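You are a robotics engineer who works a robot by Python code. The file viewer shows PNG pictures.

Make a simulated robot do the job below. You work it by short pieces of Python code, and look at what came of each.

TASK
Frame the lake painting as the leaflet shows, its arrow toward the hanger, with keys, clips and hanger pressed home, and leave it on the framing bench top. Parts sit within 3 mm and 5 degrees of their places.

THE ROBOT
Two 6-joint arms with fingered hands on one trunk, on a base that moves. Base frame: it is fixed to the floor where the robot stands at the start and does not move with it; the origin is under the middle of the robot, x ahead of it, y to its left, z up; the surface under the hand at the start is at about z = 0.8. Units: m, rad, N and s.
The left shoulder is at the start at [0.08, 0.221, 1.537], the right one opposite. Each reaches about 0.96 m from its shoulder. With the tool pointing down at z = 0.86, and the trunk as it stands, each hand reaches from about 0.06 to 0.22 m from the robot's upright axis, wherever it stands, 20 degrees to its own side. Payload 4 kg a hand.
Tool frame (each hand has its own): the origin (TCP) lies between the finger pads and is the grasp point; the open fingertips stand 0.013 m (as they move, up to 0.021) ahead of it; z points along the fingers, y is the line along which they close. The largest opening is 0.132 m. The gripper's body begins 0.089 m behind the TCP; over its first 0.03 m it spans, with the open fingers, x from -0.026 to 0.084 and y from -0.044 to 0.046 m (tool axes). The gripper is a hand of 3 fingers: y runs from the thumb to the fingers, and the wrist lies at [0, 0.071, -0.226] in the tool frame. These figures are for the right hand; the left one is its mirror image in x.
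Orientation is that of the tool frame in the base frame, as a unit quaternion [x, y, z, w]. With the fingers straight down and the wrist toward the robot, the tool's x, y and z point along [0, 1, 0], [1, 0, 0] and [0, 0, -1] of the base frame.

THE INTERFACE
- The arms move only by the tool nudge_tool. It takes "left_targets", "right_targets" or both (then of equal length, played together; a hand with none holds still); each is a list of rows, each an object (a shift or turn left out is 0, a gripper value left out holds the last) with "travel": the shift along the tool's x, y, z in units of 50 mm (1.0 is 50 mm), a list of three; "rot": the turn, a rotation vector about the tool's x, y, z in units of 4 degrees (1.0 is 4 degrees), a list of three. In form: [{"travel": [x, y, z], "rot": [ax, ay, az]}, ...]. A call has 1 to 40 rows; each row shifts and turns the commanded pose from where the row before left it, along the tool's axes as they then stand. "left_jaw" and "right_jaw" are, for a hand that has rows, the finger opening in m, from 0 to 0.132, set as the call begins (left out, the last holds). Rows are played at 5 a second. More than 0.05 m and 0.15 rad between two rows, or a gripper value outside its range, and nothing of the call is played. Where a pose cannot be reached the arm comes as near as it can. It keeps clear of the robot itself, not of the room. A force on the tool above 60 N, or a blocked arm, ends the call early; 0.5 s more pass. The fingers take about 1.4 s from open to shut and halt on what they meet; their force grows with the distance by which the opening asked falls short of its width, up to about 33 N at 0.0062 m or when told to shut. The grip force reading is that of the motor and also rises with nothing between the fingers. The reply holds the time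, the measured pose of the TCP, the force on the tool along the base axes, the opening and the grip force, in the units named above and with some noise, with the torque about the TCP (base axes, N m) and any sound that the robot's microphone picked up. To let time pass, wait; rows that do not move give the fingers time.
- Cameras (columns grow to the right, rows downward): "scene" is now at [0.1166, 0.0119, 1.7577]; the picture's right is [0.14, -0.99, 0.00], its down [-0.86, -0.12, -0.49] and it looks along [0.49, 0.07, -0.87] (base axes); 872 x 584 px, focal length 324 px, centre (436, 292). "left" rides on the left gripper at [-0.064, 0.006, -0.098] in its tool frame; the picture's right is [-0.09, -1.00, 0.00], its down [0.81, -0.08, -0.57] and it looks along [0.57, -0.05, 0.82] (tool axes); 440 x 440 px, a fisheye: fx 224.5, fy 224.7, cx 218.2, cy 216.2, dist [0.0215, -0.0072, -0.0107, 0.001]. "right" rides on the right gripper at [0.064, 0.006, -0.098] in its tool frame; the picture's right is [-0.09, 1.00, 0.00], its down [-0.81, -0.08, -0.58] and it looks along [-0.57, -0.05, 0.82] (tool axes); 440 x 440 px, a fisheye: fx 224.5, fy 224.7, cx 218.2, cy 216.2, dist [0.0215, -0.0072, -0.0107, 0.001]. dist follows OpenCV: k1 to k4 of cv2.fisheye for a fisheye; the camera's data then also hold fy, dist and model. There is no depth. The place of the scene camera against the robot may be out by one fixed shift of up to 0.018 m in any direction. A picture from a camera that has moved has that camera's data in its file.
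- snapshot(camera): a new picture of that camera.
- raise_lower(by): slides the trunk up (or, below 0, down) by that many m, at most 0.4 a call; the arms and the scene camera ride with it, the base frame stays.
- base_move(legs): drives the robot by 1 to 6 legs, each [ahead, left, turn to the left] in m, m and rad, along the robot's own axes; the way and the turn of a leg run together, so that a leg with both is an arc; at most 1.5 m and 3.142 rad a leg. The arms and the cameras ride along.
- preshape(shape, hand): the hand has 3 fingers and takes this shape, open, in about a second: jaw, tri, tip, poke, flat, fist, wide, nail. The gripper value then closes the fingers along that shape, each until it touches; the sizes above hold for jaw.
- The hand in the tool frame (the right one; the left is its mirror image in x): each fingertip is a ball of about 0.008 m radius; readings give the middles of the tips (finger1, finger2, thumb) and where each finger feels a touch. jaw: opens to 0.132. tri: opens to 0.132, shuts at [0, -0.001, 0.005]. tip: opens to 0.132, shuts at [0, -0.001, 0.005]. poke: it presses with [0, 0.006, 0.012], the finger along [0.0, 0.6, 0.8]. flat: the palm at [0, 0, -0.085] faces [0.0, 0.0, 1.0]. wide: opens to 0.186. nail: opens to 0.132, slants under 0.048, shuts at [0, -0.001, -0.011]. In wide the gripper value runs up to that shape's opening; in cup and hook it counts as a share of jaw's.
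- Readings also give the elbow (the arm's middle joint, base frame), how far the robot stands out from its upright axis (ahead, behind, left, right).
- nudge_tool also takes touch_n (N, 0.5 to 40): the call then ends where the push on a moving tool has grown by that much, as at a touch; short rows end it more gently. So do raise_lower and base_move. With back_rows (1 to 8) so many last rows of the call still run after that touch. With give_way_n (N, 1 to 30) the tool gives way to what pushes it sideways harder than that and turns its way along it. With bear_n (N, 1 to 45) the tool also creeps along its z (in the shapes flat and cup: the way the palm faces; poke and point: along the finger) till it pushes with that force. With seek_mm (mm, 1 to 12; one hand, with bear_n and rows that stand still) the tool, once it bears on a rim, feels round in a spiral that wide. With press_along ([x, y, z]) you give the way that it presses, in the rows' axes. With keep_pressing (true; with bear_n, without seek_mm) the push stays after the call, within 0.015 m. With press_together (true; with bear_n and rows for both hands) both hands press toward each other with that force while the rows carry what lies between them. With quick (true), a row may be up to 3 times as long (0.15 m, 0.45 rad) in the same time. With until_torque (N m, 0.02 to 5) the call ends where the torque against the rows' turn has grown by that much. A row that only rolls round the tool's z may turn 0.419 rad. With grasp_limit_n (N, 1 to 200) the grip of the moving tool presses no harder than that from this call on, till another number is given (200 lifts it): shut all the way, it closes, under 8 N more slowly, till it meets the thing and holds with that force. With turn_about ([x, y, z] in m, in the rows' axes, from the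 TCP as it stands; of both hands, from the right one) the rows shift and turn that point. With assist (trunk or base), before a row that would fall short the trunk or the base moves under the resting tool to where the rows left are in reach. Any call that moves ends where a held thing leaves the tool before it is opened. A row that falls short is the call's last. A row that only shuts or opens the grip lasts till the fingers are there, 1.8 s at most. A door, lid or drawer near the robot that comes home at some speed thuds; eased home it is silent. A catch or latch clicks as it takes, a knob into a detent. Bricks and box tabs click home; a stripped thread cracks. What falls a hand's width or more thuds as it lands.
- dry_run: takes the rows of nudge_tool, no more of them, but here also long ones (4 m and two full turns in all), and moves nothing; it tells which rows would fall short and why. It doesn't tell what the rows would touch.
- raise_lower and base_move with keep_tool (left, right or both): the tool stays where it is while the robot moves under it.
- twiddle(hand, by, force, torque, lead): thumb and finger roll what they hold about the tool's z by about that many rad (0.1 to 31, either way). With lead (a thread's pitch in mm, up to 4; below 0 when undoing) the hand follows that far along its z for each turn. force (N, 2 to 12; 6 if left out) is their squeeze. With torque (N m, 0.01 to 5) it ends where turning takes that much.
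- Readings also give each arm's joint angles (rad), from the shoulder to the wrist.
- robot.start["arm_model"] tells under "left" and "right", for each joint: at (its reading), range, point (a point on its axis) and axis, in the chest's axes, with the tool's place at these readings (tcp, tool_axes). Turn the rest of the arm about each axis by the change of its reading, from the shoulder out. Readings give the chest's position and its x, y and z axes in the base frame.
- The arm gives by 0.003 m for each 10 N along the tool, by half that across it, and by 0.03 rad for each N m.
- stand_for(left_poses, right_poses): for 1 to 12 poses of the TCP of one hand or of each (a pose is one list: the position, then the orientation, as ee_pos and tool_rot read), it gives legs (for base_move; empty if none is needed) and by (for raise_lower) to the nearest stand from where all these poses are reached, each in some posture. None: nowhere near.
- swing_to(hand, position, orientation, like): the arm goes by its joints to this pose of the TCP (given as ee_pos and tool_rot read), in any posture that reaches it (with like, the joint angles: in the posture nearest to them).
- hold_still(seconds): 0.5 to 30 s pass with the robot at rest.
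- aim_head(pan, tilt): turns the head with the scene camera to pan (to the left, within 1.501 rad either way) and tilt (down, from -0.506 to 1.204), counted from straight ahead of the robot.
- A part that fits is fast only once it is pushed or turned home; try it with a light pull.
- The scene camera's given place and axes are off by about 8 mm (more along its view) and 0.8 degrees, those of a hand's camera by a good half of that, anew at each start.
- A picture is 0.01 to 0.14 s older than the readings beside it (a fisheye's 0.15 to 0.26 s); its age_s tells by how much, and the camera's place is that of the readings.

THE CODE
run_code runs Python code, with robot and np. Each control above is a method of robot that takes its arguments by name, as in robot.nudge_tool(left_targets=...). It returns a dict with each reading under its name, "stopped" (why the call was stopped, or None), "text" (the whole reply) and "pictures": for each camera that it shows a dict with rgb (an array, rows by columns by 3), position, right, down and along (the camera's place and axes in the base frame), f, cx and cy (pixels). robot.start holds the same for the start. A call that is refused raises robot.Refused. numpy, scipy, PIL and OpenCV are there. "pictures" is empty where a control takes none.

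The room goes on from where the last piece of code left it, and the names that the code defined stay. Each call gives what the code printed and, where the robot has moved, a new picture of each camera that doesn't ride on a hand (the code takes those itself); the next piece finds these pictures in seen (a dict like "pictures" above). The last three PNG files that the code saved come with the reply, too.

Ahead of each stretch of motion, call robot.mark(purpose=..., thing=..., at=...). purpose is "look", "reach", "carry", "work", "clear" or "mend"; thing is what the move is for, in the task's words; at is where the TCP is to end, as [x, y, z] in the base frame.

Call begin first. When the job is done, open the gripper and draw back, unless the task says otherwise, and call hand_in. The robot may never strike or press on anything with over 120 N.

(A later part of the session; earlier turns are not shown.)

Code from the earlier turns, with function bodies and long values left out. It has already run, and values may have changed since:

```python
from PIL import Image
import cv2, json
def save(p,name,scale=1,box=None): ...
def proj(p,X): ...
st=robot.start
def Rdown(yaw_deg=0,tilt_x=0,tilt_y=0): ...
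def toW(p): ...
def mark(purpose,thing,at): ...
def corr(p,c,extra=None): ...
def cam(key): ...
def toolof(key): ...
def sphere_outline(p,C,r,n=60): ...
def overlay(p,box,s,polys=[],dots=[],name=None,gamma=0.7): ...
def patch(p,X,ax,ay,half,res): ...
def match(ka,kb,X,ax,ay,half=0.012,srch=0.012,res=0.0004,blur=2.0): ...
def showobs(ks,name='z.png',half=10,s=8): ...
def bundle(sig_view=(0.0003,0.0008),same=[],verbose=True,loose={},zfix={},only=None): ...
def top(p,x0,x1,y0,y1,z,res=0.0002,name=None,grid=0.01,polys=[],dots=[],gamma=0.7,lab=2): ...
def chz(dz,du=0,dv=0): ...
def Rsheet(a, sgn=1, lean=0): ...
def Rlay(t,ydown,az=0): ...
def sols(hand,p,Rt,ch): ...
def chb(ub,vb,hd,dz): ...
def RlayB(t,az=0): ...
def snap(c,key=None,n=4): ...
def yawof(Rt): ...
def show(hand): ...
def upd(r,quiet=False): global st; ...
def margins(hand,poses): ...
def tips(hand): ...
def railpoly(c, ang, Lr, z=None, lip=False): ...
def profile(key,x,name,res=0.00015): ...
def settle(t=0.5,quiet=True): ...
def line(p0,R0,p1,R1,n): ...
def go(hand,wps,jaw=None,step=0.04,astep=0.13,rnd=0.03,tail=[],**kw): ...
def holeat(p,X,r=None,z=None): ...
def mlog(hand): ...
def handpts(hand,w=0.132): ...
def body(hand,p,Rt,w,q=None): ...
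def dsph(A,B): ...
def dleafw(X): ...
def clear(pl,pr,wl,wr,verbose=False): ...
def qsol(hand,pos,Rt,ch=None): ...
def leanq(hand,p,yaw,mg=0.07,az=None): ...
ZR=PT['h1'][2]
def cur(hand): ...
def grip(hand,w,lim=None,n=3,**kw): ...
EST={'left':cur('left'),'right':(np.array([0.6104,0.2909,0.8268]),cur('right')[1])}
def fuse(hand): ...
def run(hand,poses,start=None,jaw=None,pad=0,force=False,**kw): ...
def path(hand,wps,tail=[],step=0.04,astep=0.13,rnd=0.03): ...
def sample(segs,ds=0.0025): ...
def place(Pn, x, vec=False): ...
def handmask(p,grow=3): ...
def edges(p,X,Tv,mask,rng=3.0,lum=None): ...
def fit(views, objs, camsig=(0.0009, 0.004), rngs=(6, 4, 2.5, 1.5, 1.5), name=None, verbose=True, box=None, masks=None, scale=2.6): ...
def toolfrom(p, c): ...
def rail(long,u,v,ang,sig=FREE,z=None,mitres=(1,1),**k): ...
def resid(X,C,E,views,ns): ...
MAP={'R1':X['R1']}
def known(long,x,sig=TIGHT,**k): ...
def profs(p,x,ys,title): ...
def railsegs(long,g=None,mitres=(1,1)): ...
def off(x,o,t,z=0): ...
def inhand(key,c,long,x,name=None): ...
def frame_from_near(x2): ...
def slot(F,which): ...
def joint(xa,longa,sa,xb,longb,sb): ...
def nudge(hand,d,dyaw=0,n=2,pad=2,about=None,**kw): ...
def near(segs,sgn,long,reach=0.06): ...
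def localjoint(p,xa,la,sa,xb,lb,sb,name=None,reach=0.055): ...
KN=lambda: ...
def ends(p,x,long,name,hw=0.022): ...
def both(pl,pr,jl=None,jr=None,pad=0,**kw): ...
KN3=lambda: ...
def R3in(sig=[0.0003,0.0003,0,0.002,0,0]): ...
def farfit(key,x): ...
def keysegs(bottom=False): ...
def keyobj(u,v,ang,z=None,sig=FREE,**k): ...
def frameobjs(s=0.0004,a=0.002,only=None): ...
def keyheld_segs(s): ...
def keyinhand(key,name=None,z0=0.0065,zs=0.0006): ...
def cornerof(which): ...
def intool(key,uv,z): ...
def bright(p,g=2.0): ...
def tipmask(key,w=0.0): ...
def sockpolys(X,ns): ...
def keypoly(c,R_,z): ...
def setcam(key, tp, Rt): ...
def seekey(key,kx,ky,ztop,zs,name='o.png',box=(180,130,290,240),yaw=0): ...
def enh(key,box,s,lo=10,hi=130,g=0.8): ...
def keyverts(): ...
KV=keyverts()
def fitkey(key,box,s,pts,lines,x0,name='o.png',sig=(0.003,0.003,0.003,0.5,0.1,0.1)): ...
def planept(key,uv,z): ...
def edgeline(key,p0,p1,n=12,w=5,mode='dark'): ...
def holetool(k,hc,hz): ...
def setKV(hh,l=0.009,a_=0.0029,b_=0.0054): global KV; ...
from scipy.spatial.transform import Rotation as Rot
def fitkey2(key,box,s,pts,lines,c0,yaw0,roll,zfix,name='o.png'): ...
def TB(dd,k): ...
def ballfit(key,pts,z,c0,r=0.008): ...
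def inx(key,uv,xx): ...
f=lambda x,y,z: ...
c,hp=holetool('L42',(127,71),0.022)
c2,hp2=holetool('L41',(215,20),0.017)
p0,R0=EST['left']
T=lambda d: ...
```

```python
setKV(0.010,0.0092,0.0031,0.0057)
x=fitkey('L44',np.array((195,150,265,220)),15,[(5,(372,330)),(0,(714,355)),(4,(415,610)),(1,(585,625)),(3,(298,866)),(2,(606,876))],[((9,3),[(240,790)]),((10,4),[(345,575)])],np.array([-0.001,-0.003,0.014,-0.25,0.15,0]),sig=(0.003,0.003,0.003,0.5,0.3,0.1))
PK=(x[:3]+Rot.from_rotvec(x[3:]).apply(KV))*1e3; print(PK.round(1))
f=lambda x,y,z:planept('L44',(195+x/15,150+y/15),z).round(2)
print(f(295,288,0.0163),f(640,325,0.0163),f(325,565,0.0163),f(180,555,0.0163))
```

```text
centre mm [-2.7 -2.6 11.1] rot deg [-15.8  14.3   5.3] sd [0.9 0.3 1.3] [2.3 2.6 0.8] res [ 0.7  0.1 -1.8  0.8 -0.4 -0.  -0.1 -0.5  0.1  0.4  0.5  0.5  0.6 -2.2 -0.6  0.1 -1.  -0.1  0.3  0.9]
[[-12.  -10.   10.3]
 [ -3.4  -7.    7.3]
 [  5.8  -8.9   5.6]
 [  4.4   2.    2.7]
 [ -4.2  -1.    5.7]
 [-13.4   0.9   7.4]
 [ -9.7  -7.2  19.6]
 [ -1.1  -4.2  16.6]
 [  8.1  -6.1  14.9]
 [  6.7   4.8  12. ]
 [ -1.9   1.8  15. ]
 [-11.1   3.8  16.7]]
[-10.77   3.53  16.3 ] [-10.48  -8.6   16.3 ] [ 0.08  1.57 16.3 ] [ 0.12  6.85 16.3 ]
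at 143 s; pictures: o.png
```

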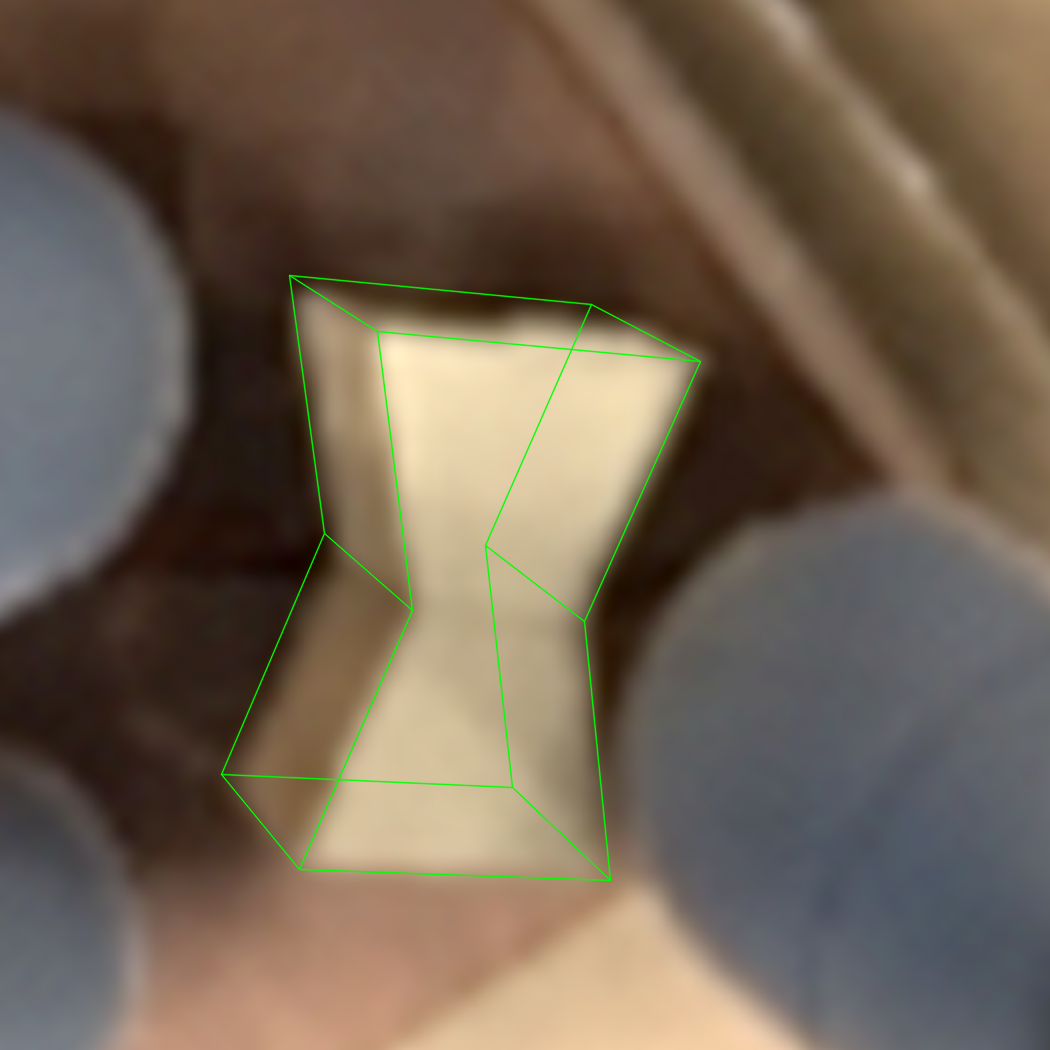

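```python
q=lambda x,y:(290+x/8,170+y/8)
th,res=ballfit('L37',[q(180,310),q(205,235),q(250,197),q(320,178),q(200,385)],0.0044,(0,-0.059)); print(th,res)
TH100=np.array([th[0],th[1],4.4])
p0,R0=EST['left']; T=lambda d:(p0+R0@(np.array(d)*1e-3),R0)
d=np.array([-3.3,-4.2,-1.5])-TH100; print(d)
mark('work','key',T(d+[3.5,2.2,10])[0])
r=run('left',[T((0,0,-8)),T((0,1,-17))],pad=0)
pa,Ra=EST['left']
r=run('left',line(pa,Ra,T((d[0],d[1],-17))[0],R0,4)+[T((d[0],d[1],-13)),T((d[0],d[1],d[2]-4))],jaw=0.10,pad=3)
p=snap('left','L45',12); print(tips('left'))
Image.fromarray(enh('L45',(280,150,360,230),13,0,130)).save('o.png'); save(cam('L45'),'L45.png',2.5)
```

```text
[ -0.5 -59.2] [-0.04 -0.31 -0.19  0.79  0.69]
[-2.8 55.  -5.9]
t 144.0 stopped None rows 2 margin 0.701
left pos [0.647  0.407  0.8561] yaw -134.16 z [-0.0106 -0.0083 -0.9999] F [-1.2 -1.  -0.6] T [0.02 0.01 0.02] w 0.0155 g 0.0 q [-0.16  0.02  1.54 -0.6  -1.19 -2.05]
   fused [0.6472 0.4079 0.8562] err mm [-0.9 -1.1 -0.4] deg [-0.03  0.06  0.09]
t 145.9 stopped None rows 9 margin 0.75
left pos [0.607  0.3709 0.8494] yaw -134.16 z [-0.0106 -0.0083 -0.9999] F [-0.5  0.1  0. ] T [-0.02 -0.03  0.  ] w 0.0983 g 0.0 q [-0.29 -0.06  1.6  -0.64 -1.25 -1.94]
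   fused [0.6075 0.3712 0.8493] err mm [-0.8 -1.1 -0.8] deg [-0.03  0.02  0.07]
[[-0.0119  0.0577  0.0059]
 [ 0.0119  0.0578  0.0048]
 [ 0.     -0.0583  0.0041]]
at 146 s; pictures: scene, o.png, L45.png
```

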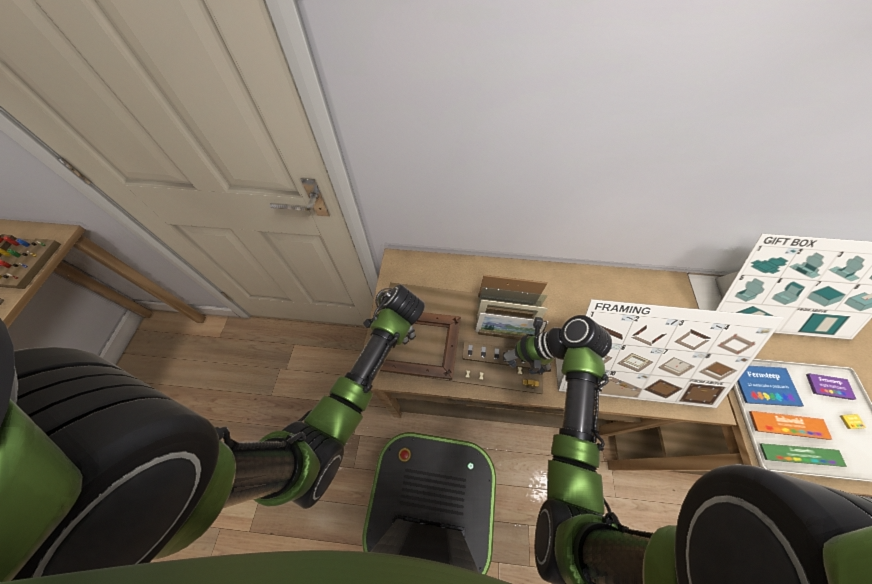

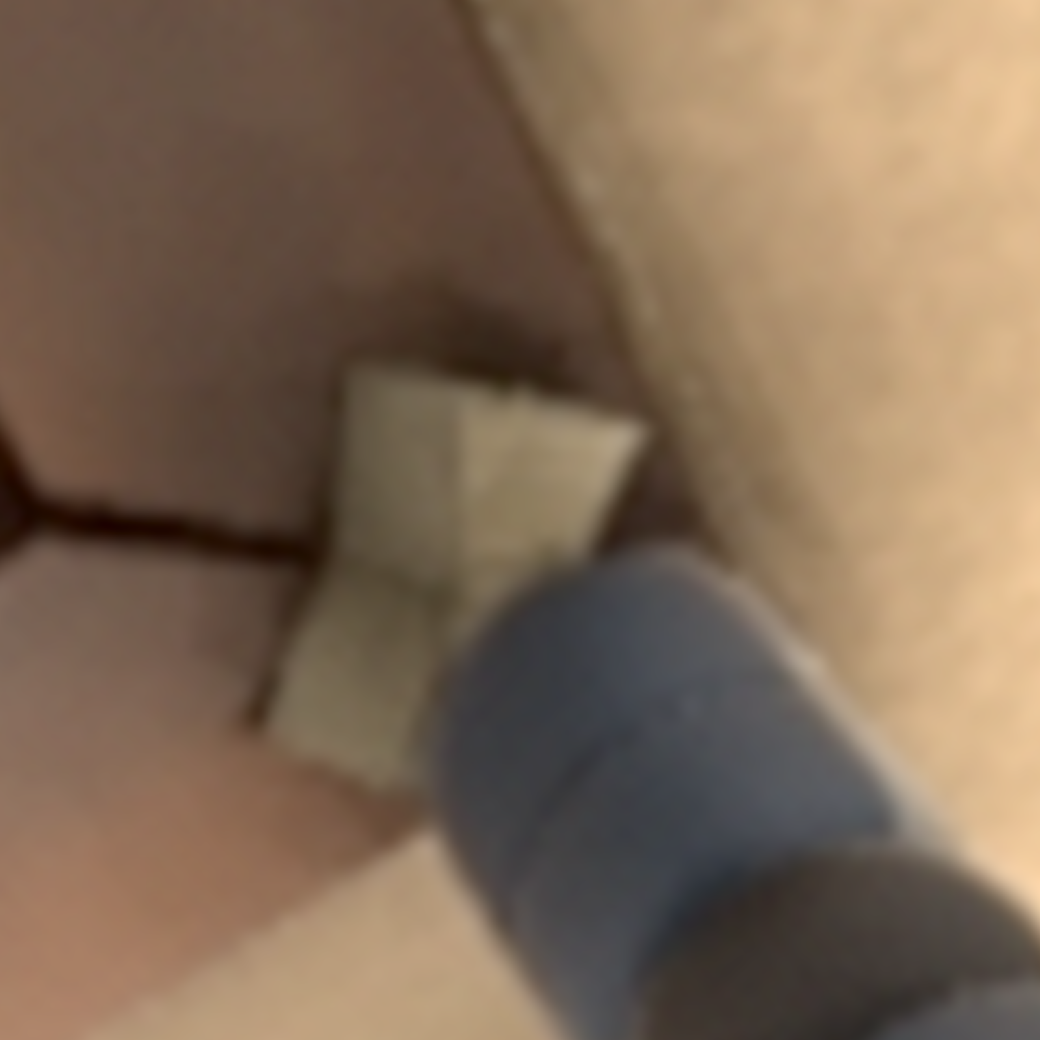

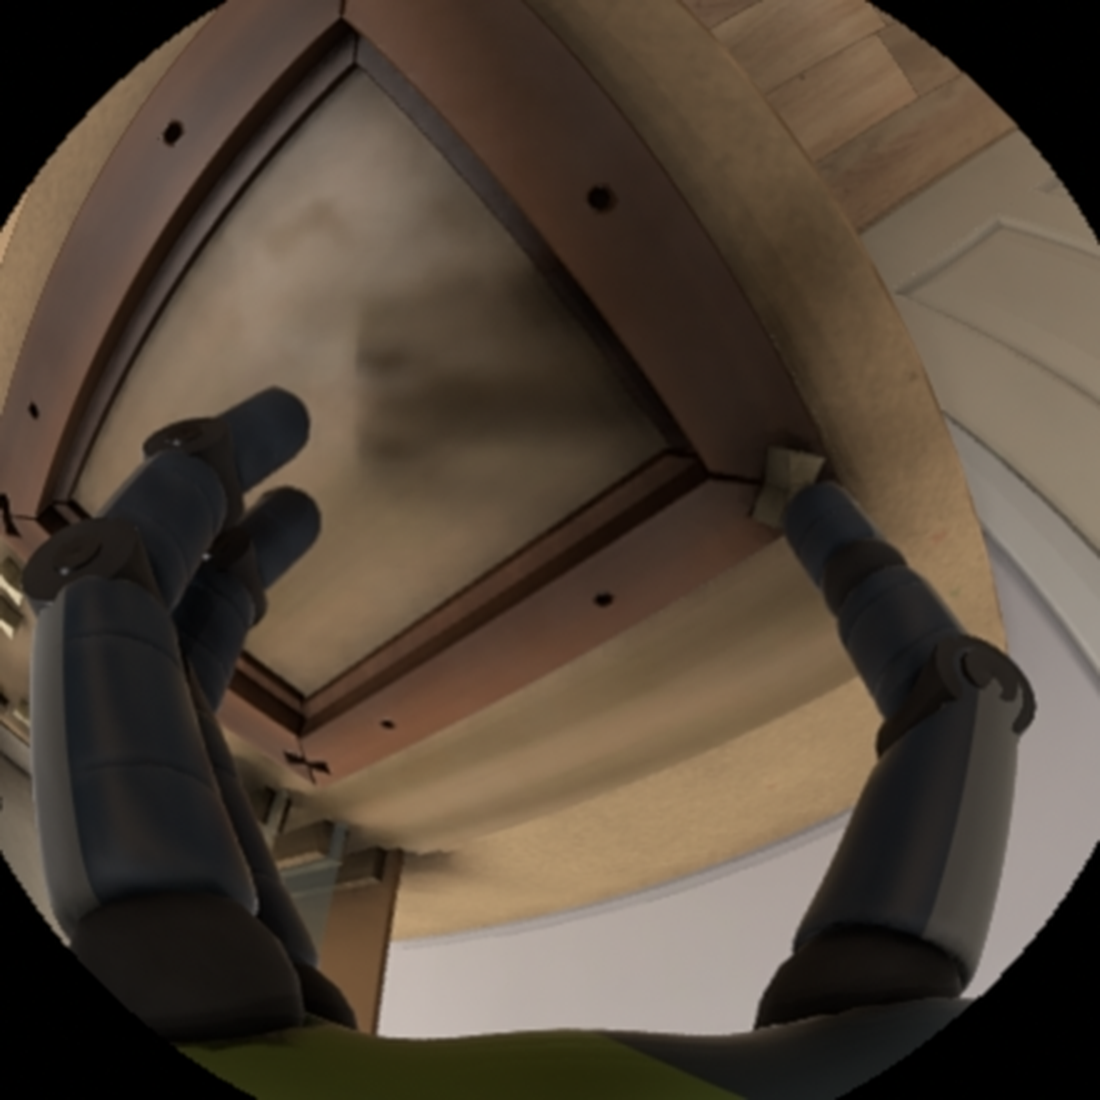

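```python
x=fitkey('L45',np.array((280,150,360,230)),13,[(5,(465,403)),(0,(652,425)),(4,(452,600)),(3,(385,795))],[((9,3),[(270,738)]),((10,4),[(330,562)]),((11,5),[(350,372)])],np.array([0.000,-0.0576,0.021,-0.27,0.25,0.09]),sig=(0.003,0.003,0.001,0.1,0.1,0.05))
PK=(x[:3]+Rot.from_rotvec(x[3:]).apply(KV))*1e3; print(PK.round(1))
q=lambda x,y:(280+x/13,150+y/13)
print(ballfit('L45',[q(420,760),q(445,670),q(500,605),q(570,565),q(440,840)],0.0044,(0,-0.059)))
f=lambda x,y,z:planept('L45',q(x,y),z).round(2)
print(f(240,728,0.026),f(325,555,0.026),f(30,518,0.026))
o=frameobjs(0.002,0.02); o['R2']['x']=[0.4915,0.3115,ZR,np.radians(180.6),0,0]
X,C,E=fit(['L45'],o,camsig=(0.0007,0.002),name='f.png')
print(toolfrom(C['L45'],'L')[0])
def joints(X):
    for w in ('NL','NR','FR','FL'):
        a,la,sa,b,lb,sb=cornerof(w); J=joint(X[a],la,sa,X[b],lb,sb); print(w,J['c'][:2],'d',J['d'],'gap',J['gap'],'slide',J['slide'],'ang',J['ang'])
joints(X)
```

```text
centre mm [  1.3 -58.7  21. ] rot deg [-12.4  18.6   4.2] sd [0.5 0.6 0.9] [3.  1.9 1.5] res [-0.4 -0.5 -1.1  0.5  1.7  0.6 -0.5  0.2  0.5 -1.  -0.5  0.4 -0.4 -0.   0.5  0.8 -0.3]
[[ -8.4 -65.7  20.5]
 [  0.  -62.8  17. ]
 [  9.  -65.   14.5]
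 [  7.8 -53.9  12.3]
 [ -0.6 -56.8  15.8]
 [ -9.6 -54.6  18.2]
 [ -5.3 -63.5  29.7]
 [  3.1 -60.6  26.2]
 [ 12.1 -62.8  23.8]
 [ 10.9 -51.7  21.5]
 [  2.5 -54.6  25. ]
 [ -6.5 -52.4  27.5]]
(array([ -0.2, -59.3]), array([ 0.1 , -0.13, -0.15,  0.22,  0.07]))
[ 13.18 -52.71  26.  ] [  2.98 -54.28  26.  ] [  2.73 -38.81  26.  ]
 cam L45 d mm [ 0.01 -0.01 -1.72] deg [-0.15  0.04 -0.01]
  R1 [0.572  0.2054 0.8238] yaw -90.42  n 70 mad 0.32
  R2 [0.492  0.3125 0.8238] yaw 181.02  n 135 mad 0.08
  R3 [0.5687 0.4146 0.8238] yaw 87.90  n 118 mad 0.31
  R4 [0.652  0.3072 0.8238] yaw 1.39  n 188 mad 0.15
[0.6081 0.3712 0.8475]
NL [0.4904 0.4165] d [-1.17  0.23] gap -0.7 slide -1.0 ang -3.12
NR [0.4939 0.2077] d [-1.65 -1.84] gap 0.16 slide -2.47 ang -1.44
FR [0.6523 0.2045] d [ 2.8  -2.33] gap 0.24 slide -3.63 ang 1.81
FL [0.6481 0.4109] d [1.09 0.19] gap 0.66 slide -0.93 ang 3.49
at 146 s; pictures: o.png, f.png
```

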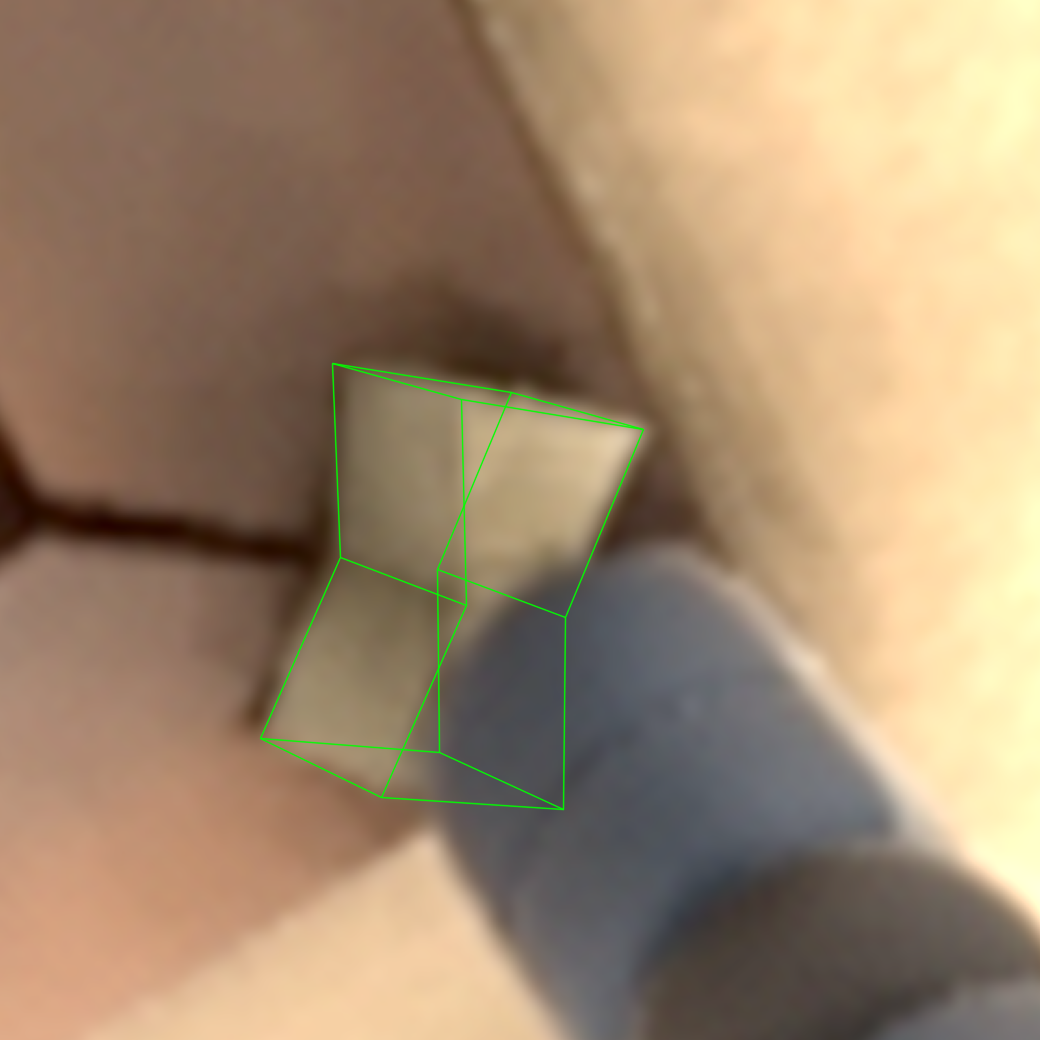

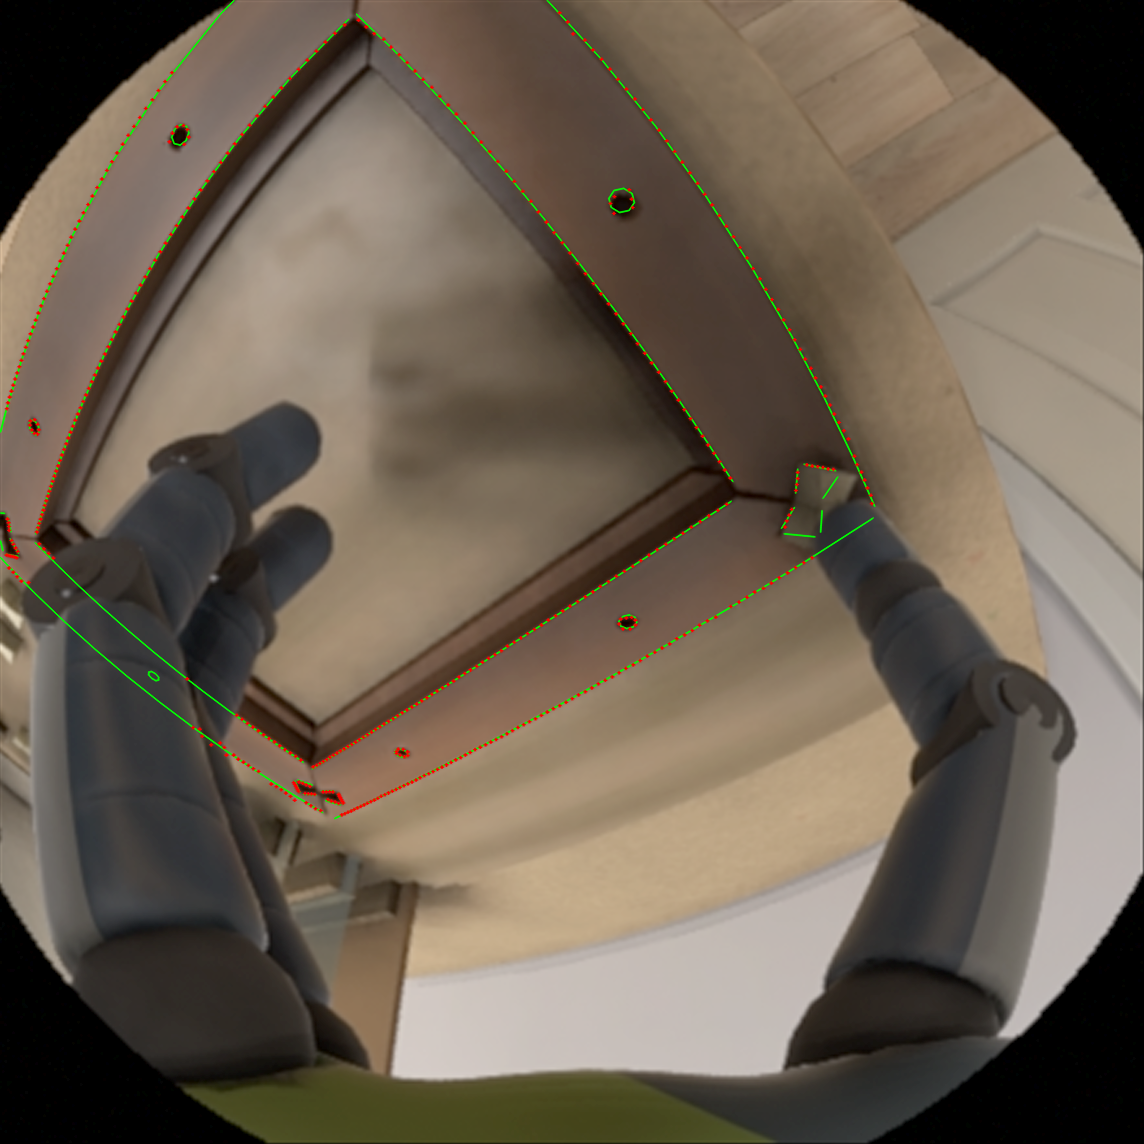

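```python
for k_ in X: MAP[k_]=np.array(X[k_])
p0,R0=EST['left']; T=lambda d:(p0+R0@(np.array(d)*1e-3),R0)
r=run('left',[T((0,0,1.5)),T((0,0,2.6))],pad=1)
p0,R0=EST['left']
ps=[T((0,0,0.4)),T((0,0,0.8)),T((0.2,0.1,1.0))]+[T((3.6*s,2.2*s,1.0-0.7*s)) for s in np.linspace(0.2,1,7)]
r=run('left',ps,pad=4,bear_n=3)
p=snap('left','L46',12); print(st['left_mean force'])
Image.fromarray(enh('L46',(280,150,360,230),13,0,130)).save('o.png')
```

```text
t 146.6 stopped None rows 3 margin 0.77
left pos [0.6065 0.3713 0.8471] yaw -134.16 z [-0.0106 -0.0083 -0.9999] F [-0.1 -0.1  0.6] T [ 0.01 -0.02 -0.01] w 0.0983 g 0.1 q [-0.28 -0.06  1.6  -0.64 -1.24 -1.93]
   fused [0.6071 0.3719 0.8477] err mm [-0.9  0.1  0.5] deg [-0.    0.01  0.03]
t 149.8 stopped None rows 14 margin 0.767
  | left_touch: [-, -, [0.0007, -0.0577, 0.0119]]
left pos [0.6093 0.3666 0.8459] yaw -134.05 z [ 0.  0. -1.] F [-0.8  0.6  4.2] T [ 0.16 -0.15  0.02] w 0.0996 g 0.1 q [-0.3  -0.06  1.58 -0.65 -1.24 -1.92]
   fused [0.6096 0.3678 0.8462] err mm [ 0.5  0.1 -0.8] deg [ 0.48 -0.54  0.01]
[0.48, 0.73, 3.4]
at 150 s; pictures: scene, o.png
```

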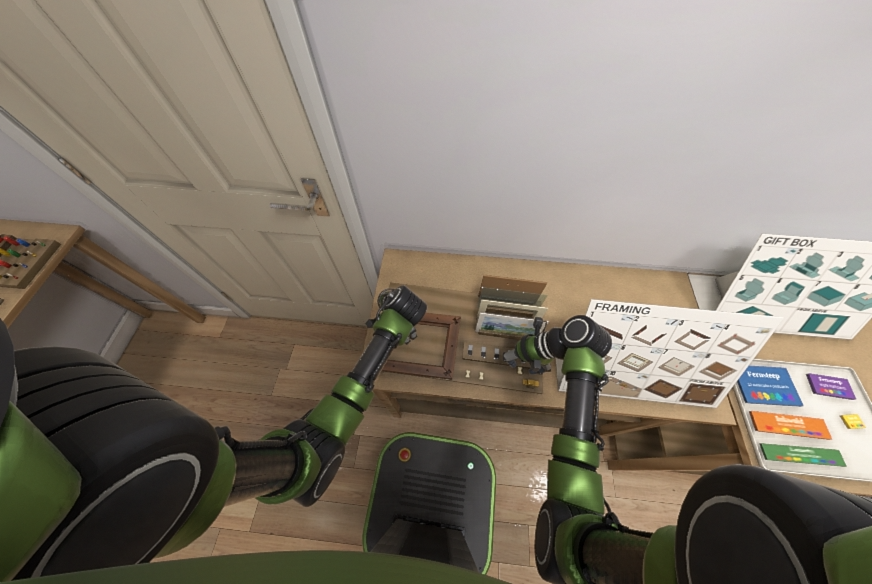

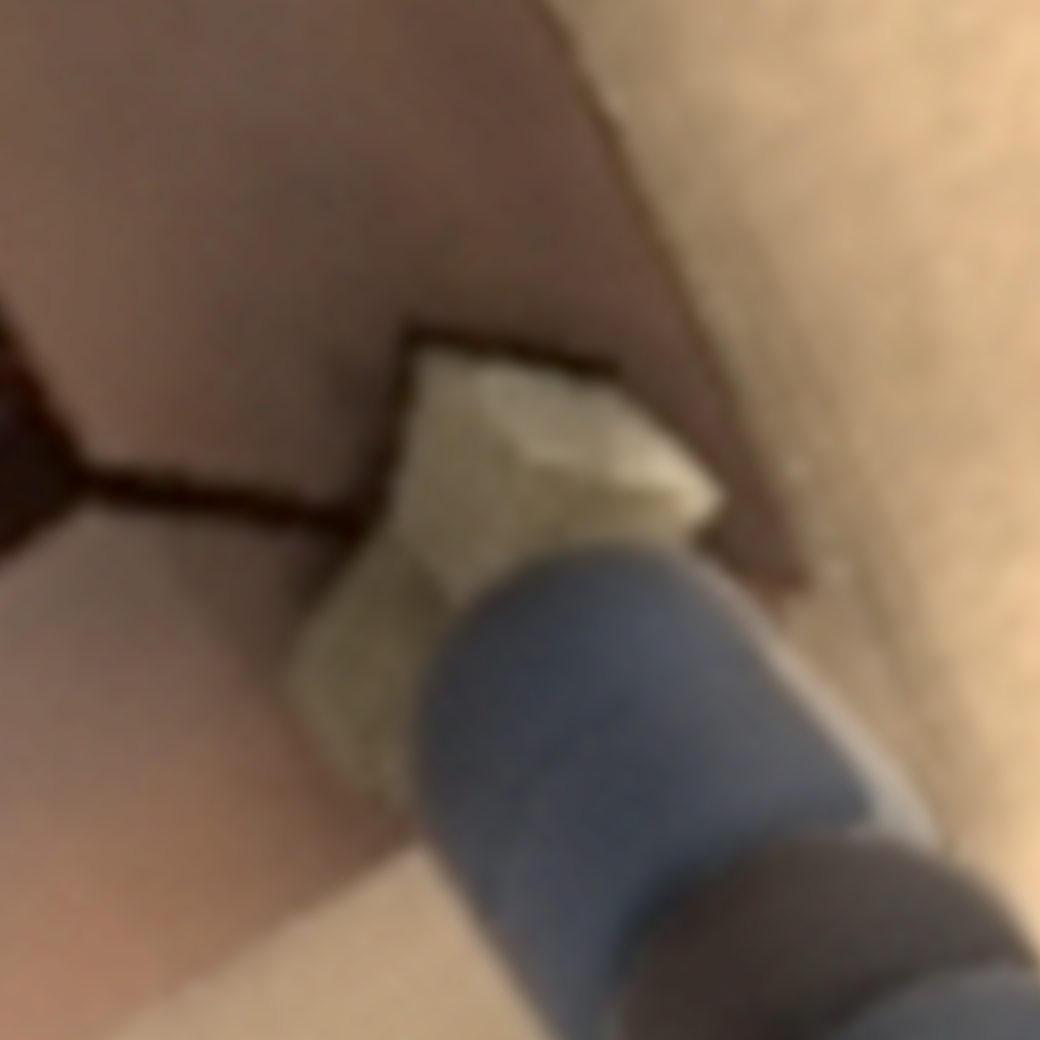

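```python
x=fitkey('L46',np.array((280,150,360,230)),13,[(5,(520,462)),(0,(724,497)),(11,(420,348)),(6,(610,385)),(10,(395,535)),(9,(285,680))],[((9,3),[(370,790)]),((10,4),[(450,605)])],np.array([0.000,-0.0585,0.0165,-0.1,0.0,0.15]),sig=(0.003,0.003,0.001,0.2,0.2,0.2))
PK=(x[:3]+Rot.from_rotvec(x[3:]).apply(KV))*1e3; print(PK.round(1))
f=lambda x,y,z:planept('L46',q(x,y),z).round(2)
for z in (0.022,0.0235): print(f(405,318,z),f(625,368,z),f(365,505,z),f(345,545,z),f(85,462,z),f(80,500,z),f(808,585,z))
X,C,E=fit(['L46'],frameobjs(0.001,0.01),camsig=(0.001,0.002),masks={'L46':handmask(cam('L46'))|(np.hypot(*(np.mgrid[:440,:440]-np.array([193,318])[:,None,None]))<22)}); joints(X); print(toolfrom(C['L46'],'L')[0])
```

```text
centre mm [ -0.7 -59.   17.1] rot deg [-7.1 -1.4  4. ] sd [0.4 0.5 0.9] [1.7 1.4 1.3] res [ 0.3  0.1 -0.2 -0.5 -0.1  0.3  0.6 -0.3  0.2 -0.7 -0.1  0.9  1.5 -0.7 -0.2 -0.2  0.6 -0.1 -0.1 -0.4]
[[ -9.3 -65.9  12.7]
 [ -0.3 -62.7  12.5]
 [  9.  -64.6  13. ]
 [  8.3 -53.3  11.6]
 [ -0.7 -56.5  11.8]
 [-10.1 -54.6  11.3]
 [ -9.6 -64.7  22.6]
 [ -0.6 -61.4  22.5]
 [  8.7 -63.4  23. ]
 [  8.  -52.1  21.5]
 [ -1.  -55.3  21.7]
 [-10.4 -53.4  21.2]]
[-11.5  -52.61  22.  ] [-10.66 -64.58  22.  ] [ -1.93 -53.48  22.  ] [  0.27 -53.11  22.  ] [ -2.45 -39.2   22.  ] [ -0.52 -39.45  22.  ] [ -0.7  -79.19  22.  ]
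[-10.89 -53.38  23.5 ] [-10.03 -65.51  23.5 ] [ -1.19 -54.25  23.5 ] [  1.04 -53.88  23.5 ] [ -1.72 -39.79  23.5 ] [  0.24 -40.04  23.5 ] [  0.05 -80.3   23.5 ]
 cam L46 d mm [ 0.12 -0.67 -2.95] deg [-0.24  0.1   0.05]
  R1 [0.5712 0.206  0.8238] yaw -90.68  n 65 mad 0.38
  R2 [0.492  0.3127 0.8238] yaw 181.05  n 115 mad 0.05
  R3 [0.5697 0.4144 0.8238] yaw 87.95  n 107 mad 0.28
  R4 [0.6516 0.3072 0.8238] yaw 1.50  n 183 mad 0.11
NL [0.4909 0.4165] d [-0.15 -0.14] gap -0.21 slide -0.01 ang -3.1
NR [0.4936 0.2083] d [-2.44 -0.98] gap -1.0 slide -2.4 ang -1.73
FR [0.6518 0.2046] d [ 3.38 -2.65] gap 0.4 slide -4.25 ang 2.17
FL [0.6483 0.4109] d [-0.44  0.26] gap -0.5 slide 0.14 ang 3.55
[0.6098 0.368  0.8435]
at 150 s; pictures: o.png
```

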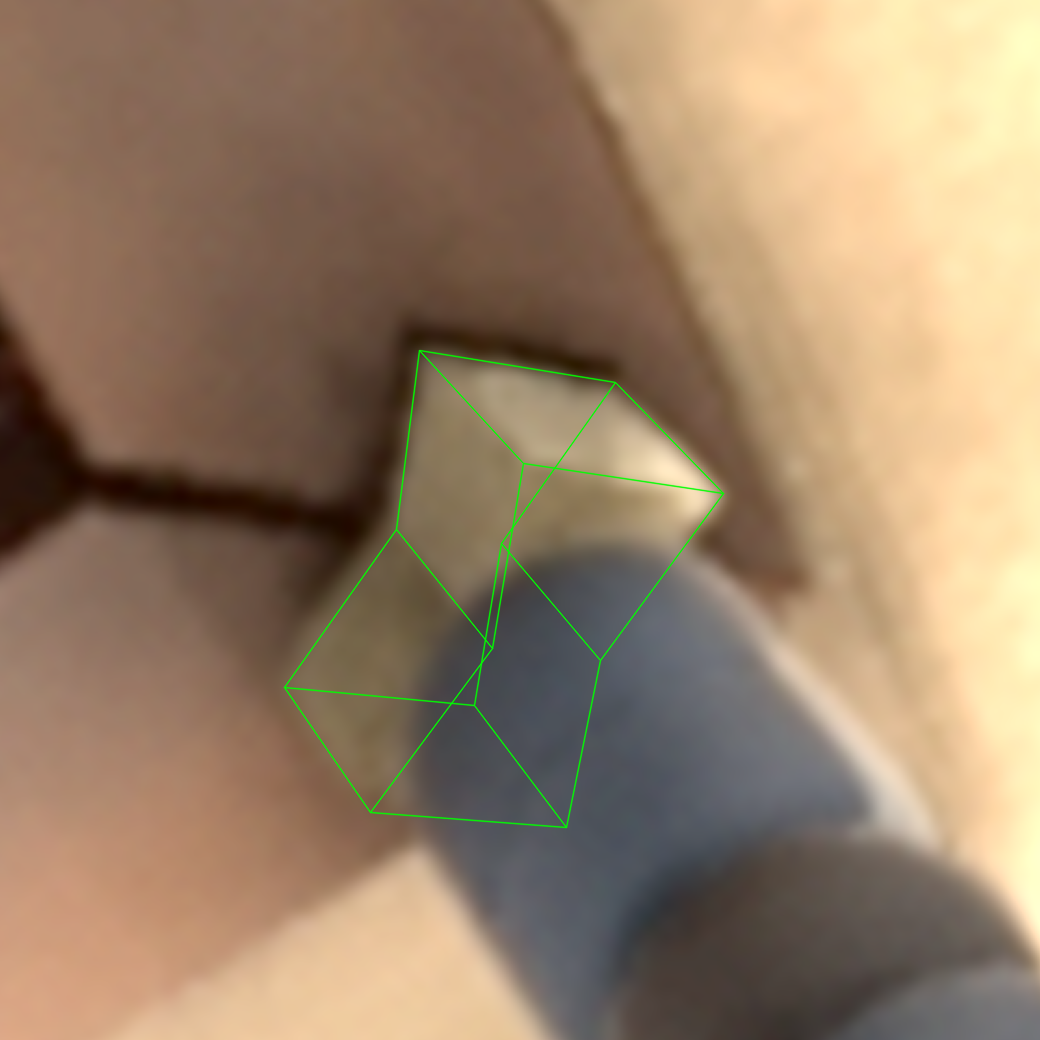

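```python
p0,R0=EST['left']; TH=np.array([-0.0002,-0.0588,0]); b0=p0+R0@TH
def TT(d,dyaw=0):
    Rr=Rot.from_euler('z',dyaw,degrees=True).as_matrix()@R0; return (b0+R0@(np.array(d)*1e-3)-Rr@TH,Rr)
ps=[TT((0,-0.15*i,0),1.4*i) for i in range(1,8)]
r=run('left',ps,pad=4,bear_n=4)
p=snap('left','L47',12); print(st['left_mean force'])
Image.fromarray(enh('L47',(280,150,360,230),13,0,130)).save('o.png')
```

```text
t 152.3 stopped None rows 11 margin 0.658
  | left_touch: [-, -, [-0.0006, -0.0576, 0.0112]]
left pos [0.6178 0.3605 0.8455] yaw -124.62 z [ 0.0007  0.0019 -1.    ] F [1.  0.7 4.9] T [ 0.27 -0.17 -0.02] w 0.1 g 0.1 q [-0.32  0.    1.52 -0.69 -1.35 -1.75]
   fused [0.6174 0.3619 0.8455] err mm [-0.7 -0.3 -0.6] deg [ 0.16 -0.12 -0.35]
[0.79, 1.12, 3.79]
at 153 s; pictures: scene, o.png
```

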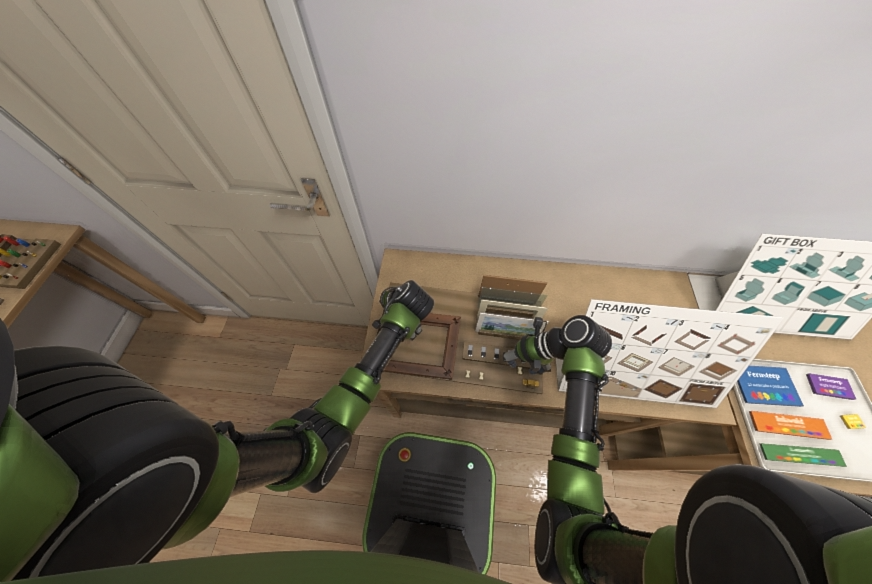

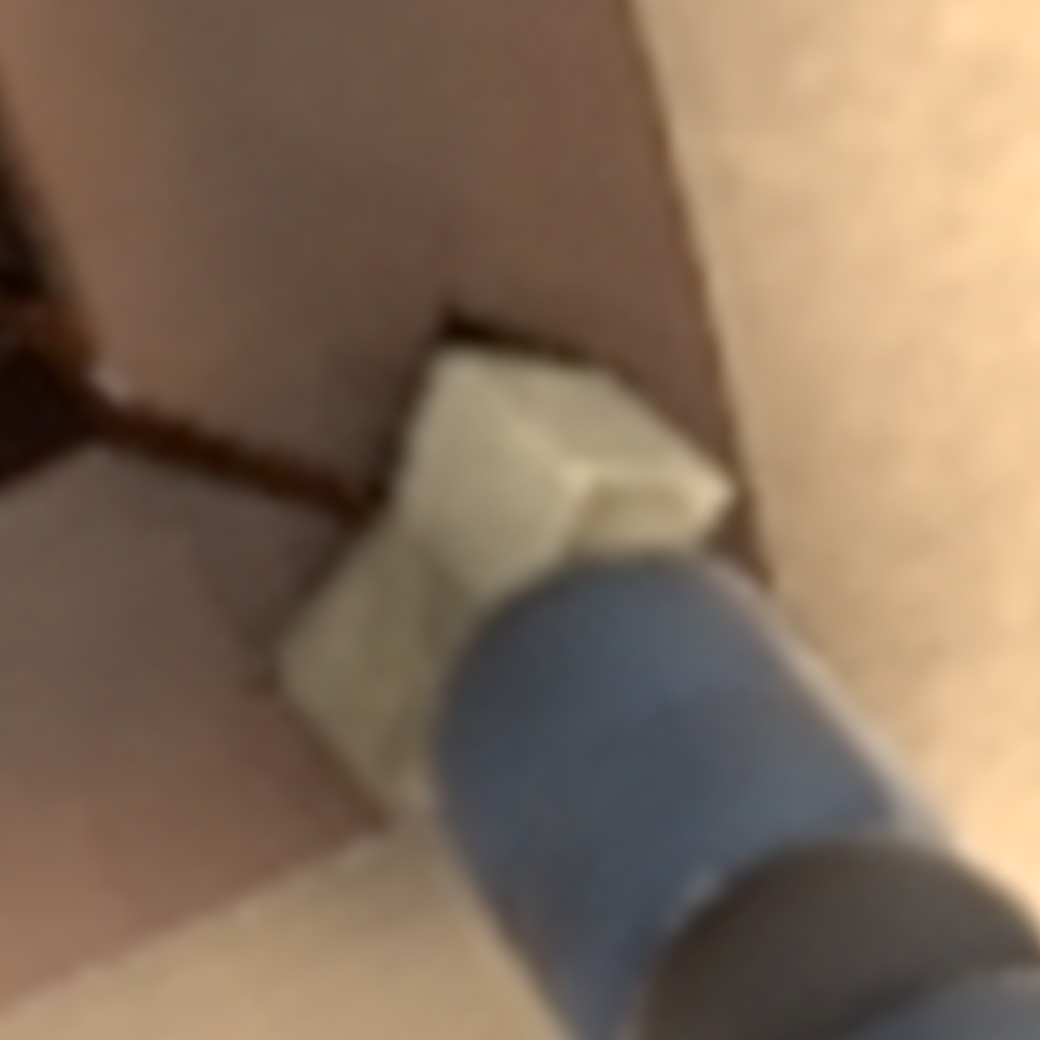

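```python
p=snap('left','L47',30)
x=fitkey('L47',np.array((280,150,360,230)),13,[(5,(580,468)),(0,(740,492)),(11,(440,352)),(6,(610,372)),(10,(392,520)),(9,(275,660))],[((9,3),[(370,790)]),((10,4),[(470,615)])],np.array([0.000,-0.0585,0.0165,-0.25,0.0,0.2]),sig=(0.003,0.003,0.001,0.2,0.2,0.2),name='o2.png')
PK=(x[:3]+Rot.from_rotvec(x[3:]).apply(KV))*1e3; print(PK.round(1)); print(Rot.from_rotvec(x[3:]).as_euler('xyz',degrees=True))
def tooltop(k,hz,x0,x1,y0,y1,res=0.00005,lo=0,hi=110,g=0.8):
    tp,Rt=toolof(k); pp=cam(k); xs=np.arange(x0,x1,res); ys=np.arange(y1,y0,-res); Xg,Yg=np.meshgrid(xs,ys,indexing='ij')
    uv=proj(pp,tp+np.stack([Xg,Yg,np.full_like(Xg,hz)],-1)@Rt.T).astype(np.float32)
    im=cv2.remap(pp['rgb'].astype(np.float32),uv[...,0],uv[...,1],cv2.INTER_LANCZOS4); im=np.ascontiguousarray((255*np.clip((im-lo)/(hi-lo),0,1)**g).astype(np.uint8))
    for xx in np.arange(np.ceil(x0/0.005),x1/0.005)*0.005:
        i=int(round((xx-x0)/res)); cv2.putText(im,'%d'%round(xx*1e3),(2,i+4),0,0.45,(0,255,255),1)
        for yy in np.arange(np.ceil(y0/0.005),y1/0.005)*0.005:
            j=int(round((y1-yy)/res)); cv2.circle(im,(j,i),2,(0,255,255),-1)
            if i<0.005/res: cv2.putText(im,'%d'%round(yy*1e3),(j-10,14),0,0.45,(0,255,255),1)
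    return im
Image.fromarray(tooltop('L47',0.022,-0.025,0.025,-0.082,-0.030,hi=100)).save('o.png')
```

```text
centre mm [ -1.3 -58.8  16.8] rot deg [-17.2  -4.6   8.7] sd [0.4 0.5 0.8] [1.7 1.4 1.4] res [-0.7  0.7 -0.2  0.5  0.4 -1.  -0.1 -0.1  0.4 -0.5 -0.6  1.4  0.2 -1.4 -0.4 -0.1  0.3 -0.3 -0.4 -0.2]
[[ -9.  -67.1  13.3]
 [ -0.3 -63.2  13. ]
 [  9.1 -64.2  14.3]
 [  7.5 -53.4  10.9]
 [ -1.2 -57.4  11.1]
 [-10.6 -56.4   9.8]
 [-10.1 -64.3  22.8]
 [ -1.3 -60.3  22.5]
 [  8.1 -61.3  23.8]
 [  6.5 -50.5  20.4]
 [ -2.2 -54.5  20.7]
 [-11.6 -53.5  19.4]]
[-17.519   -3.253    9.2392]
at 153 s; pictures: o2.png, o.png
```

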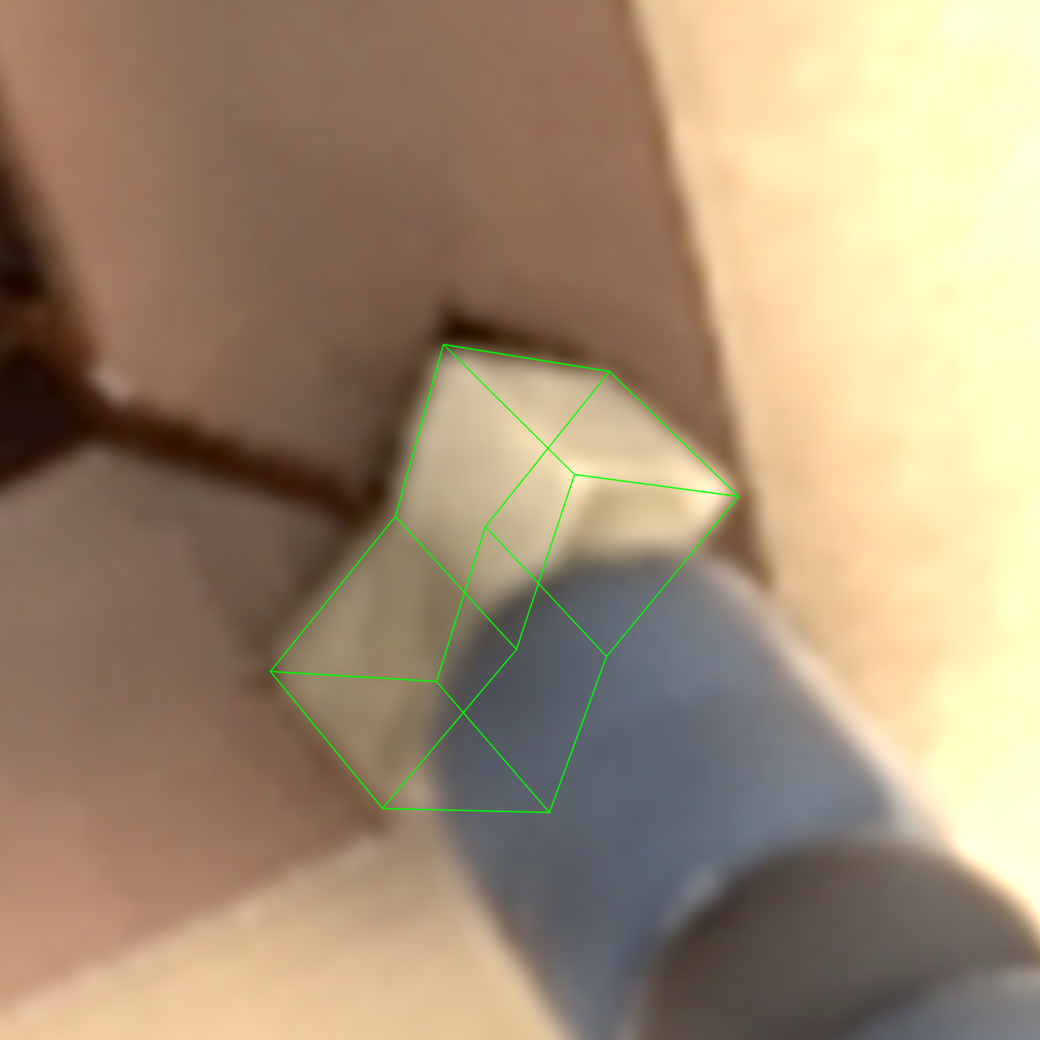

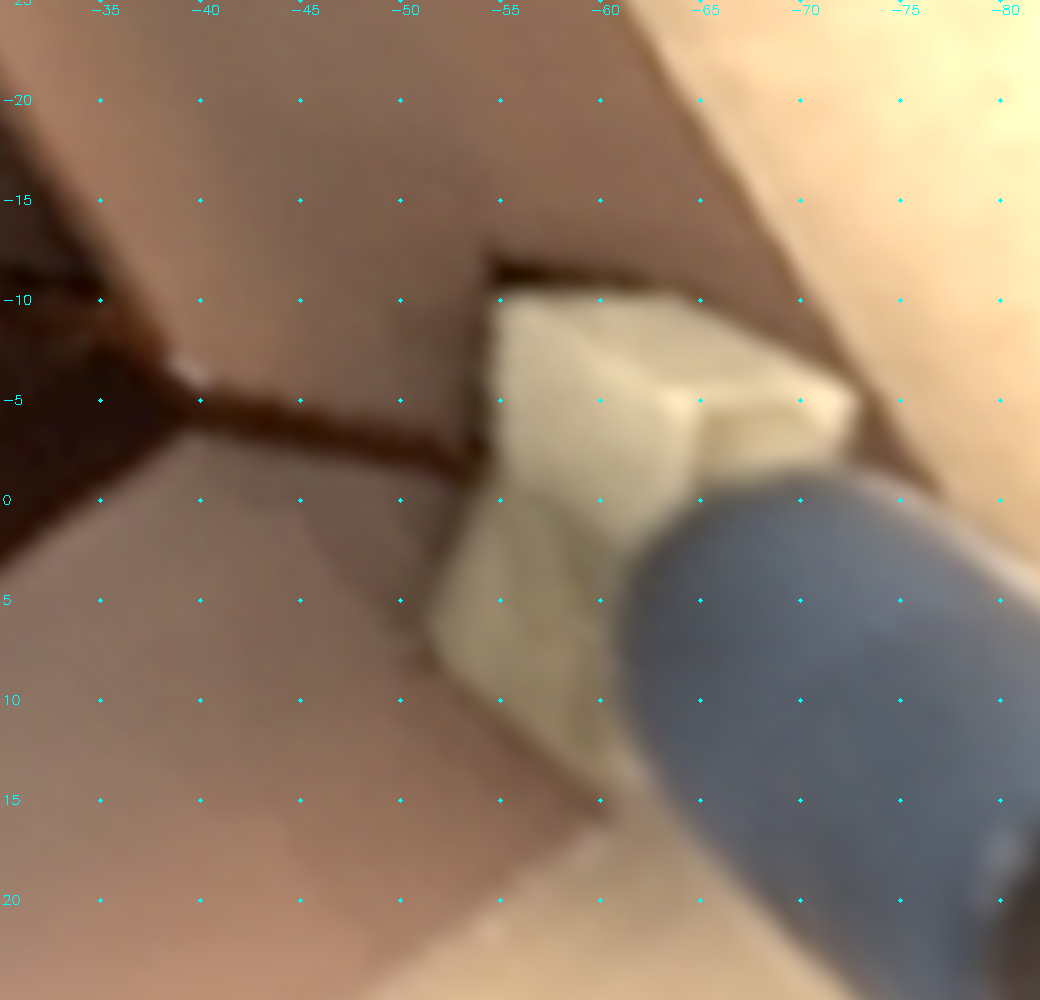

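```python
p0,R0=EST['left']
Rg=Rdown(-178.5); pg=np.array([0.6515,0.338,0.8265])
ps=path('left',[(p0+[0,0,0.012],R0),(pg+[0,0,0.032],Rg)],tail=[(pg+[0,0,0.022],Rg,1)],step=0.025)
print(len(ps),margins('left',ps+[(pg,Rg),(pg+[0,0.01,0],Rg)]))
```

```text
9 (0.184, 0.18)
at 153 s; pictures: none, as the robot has not moved
```

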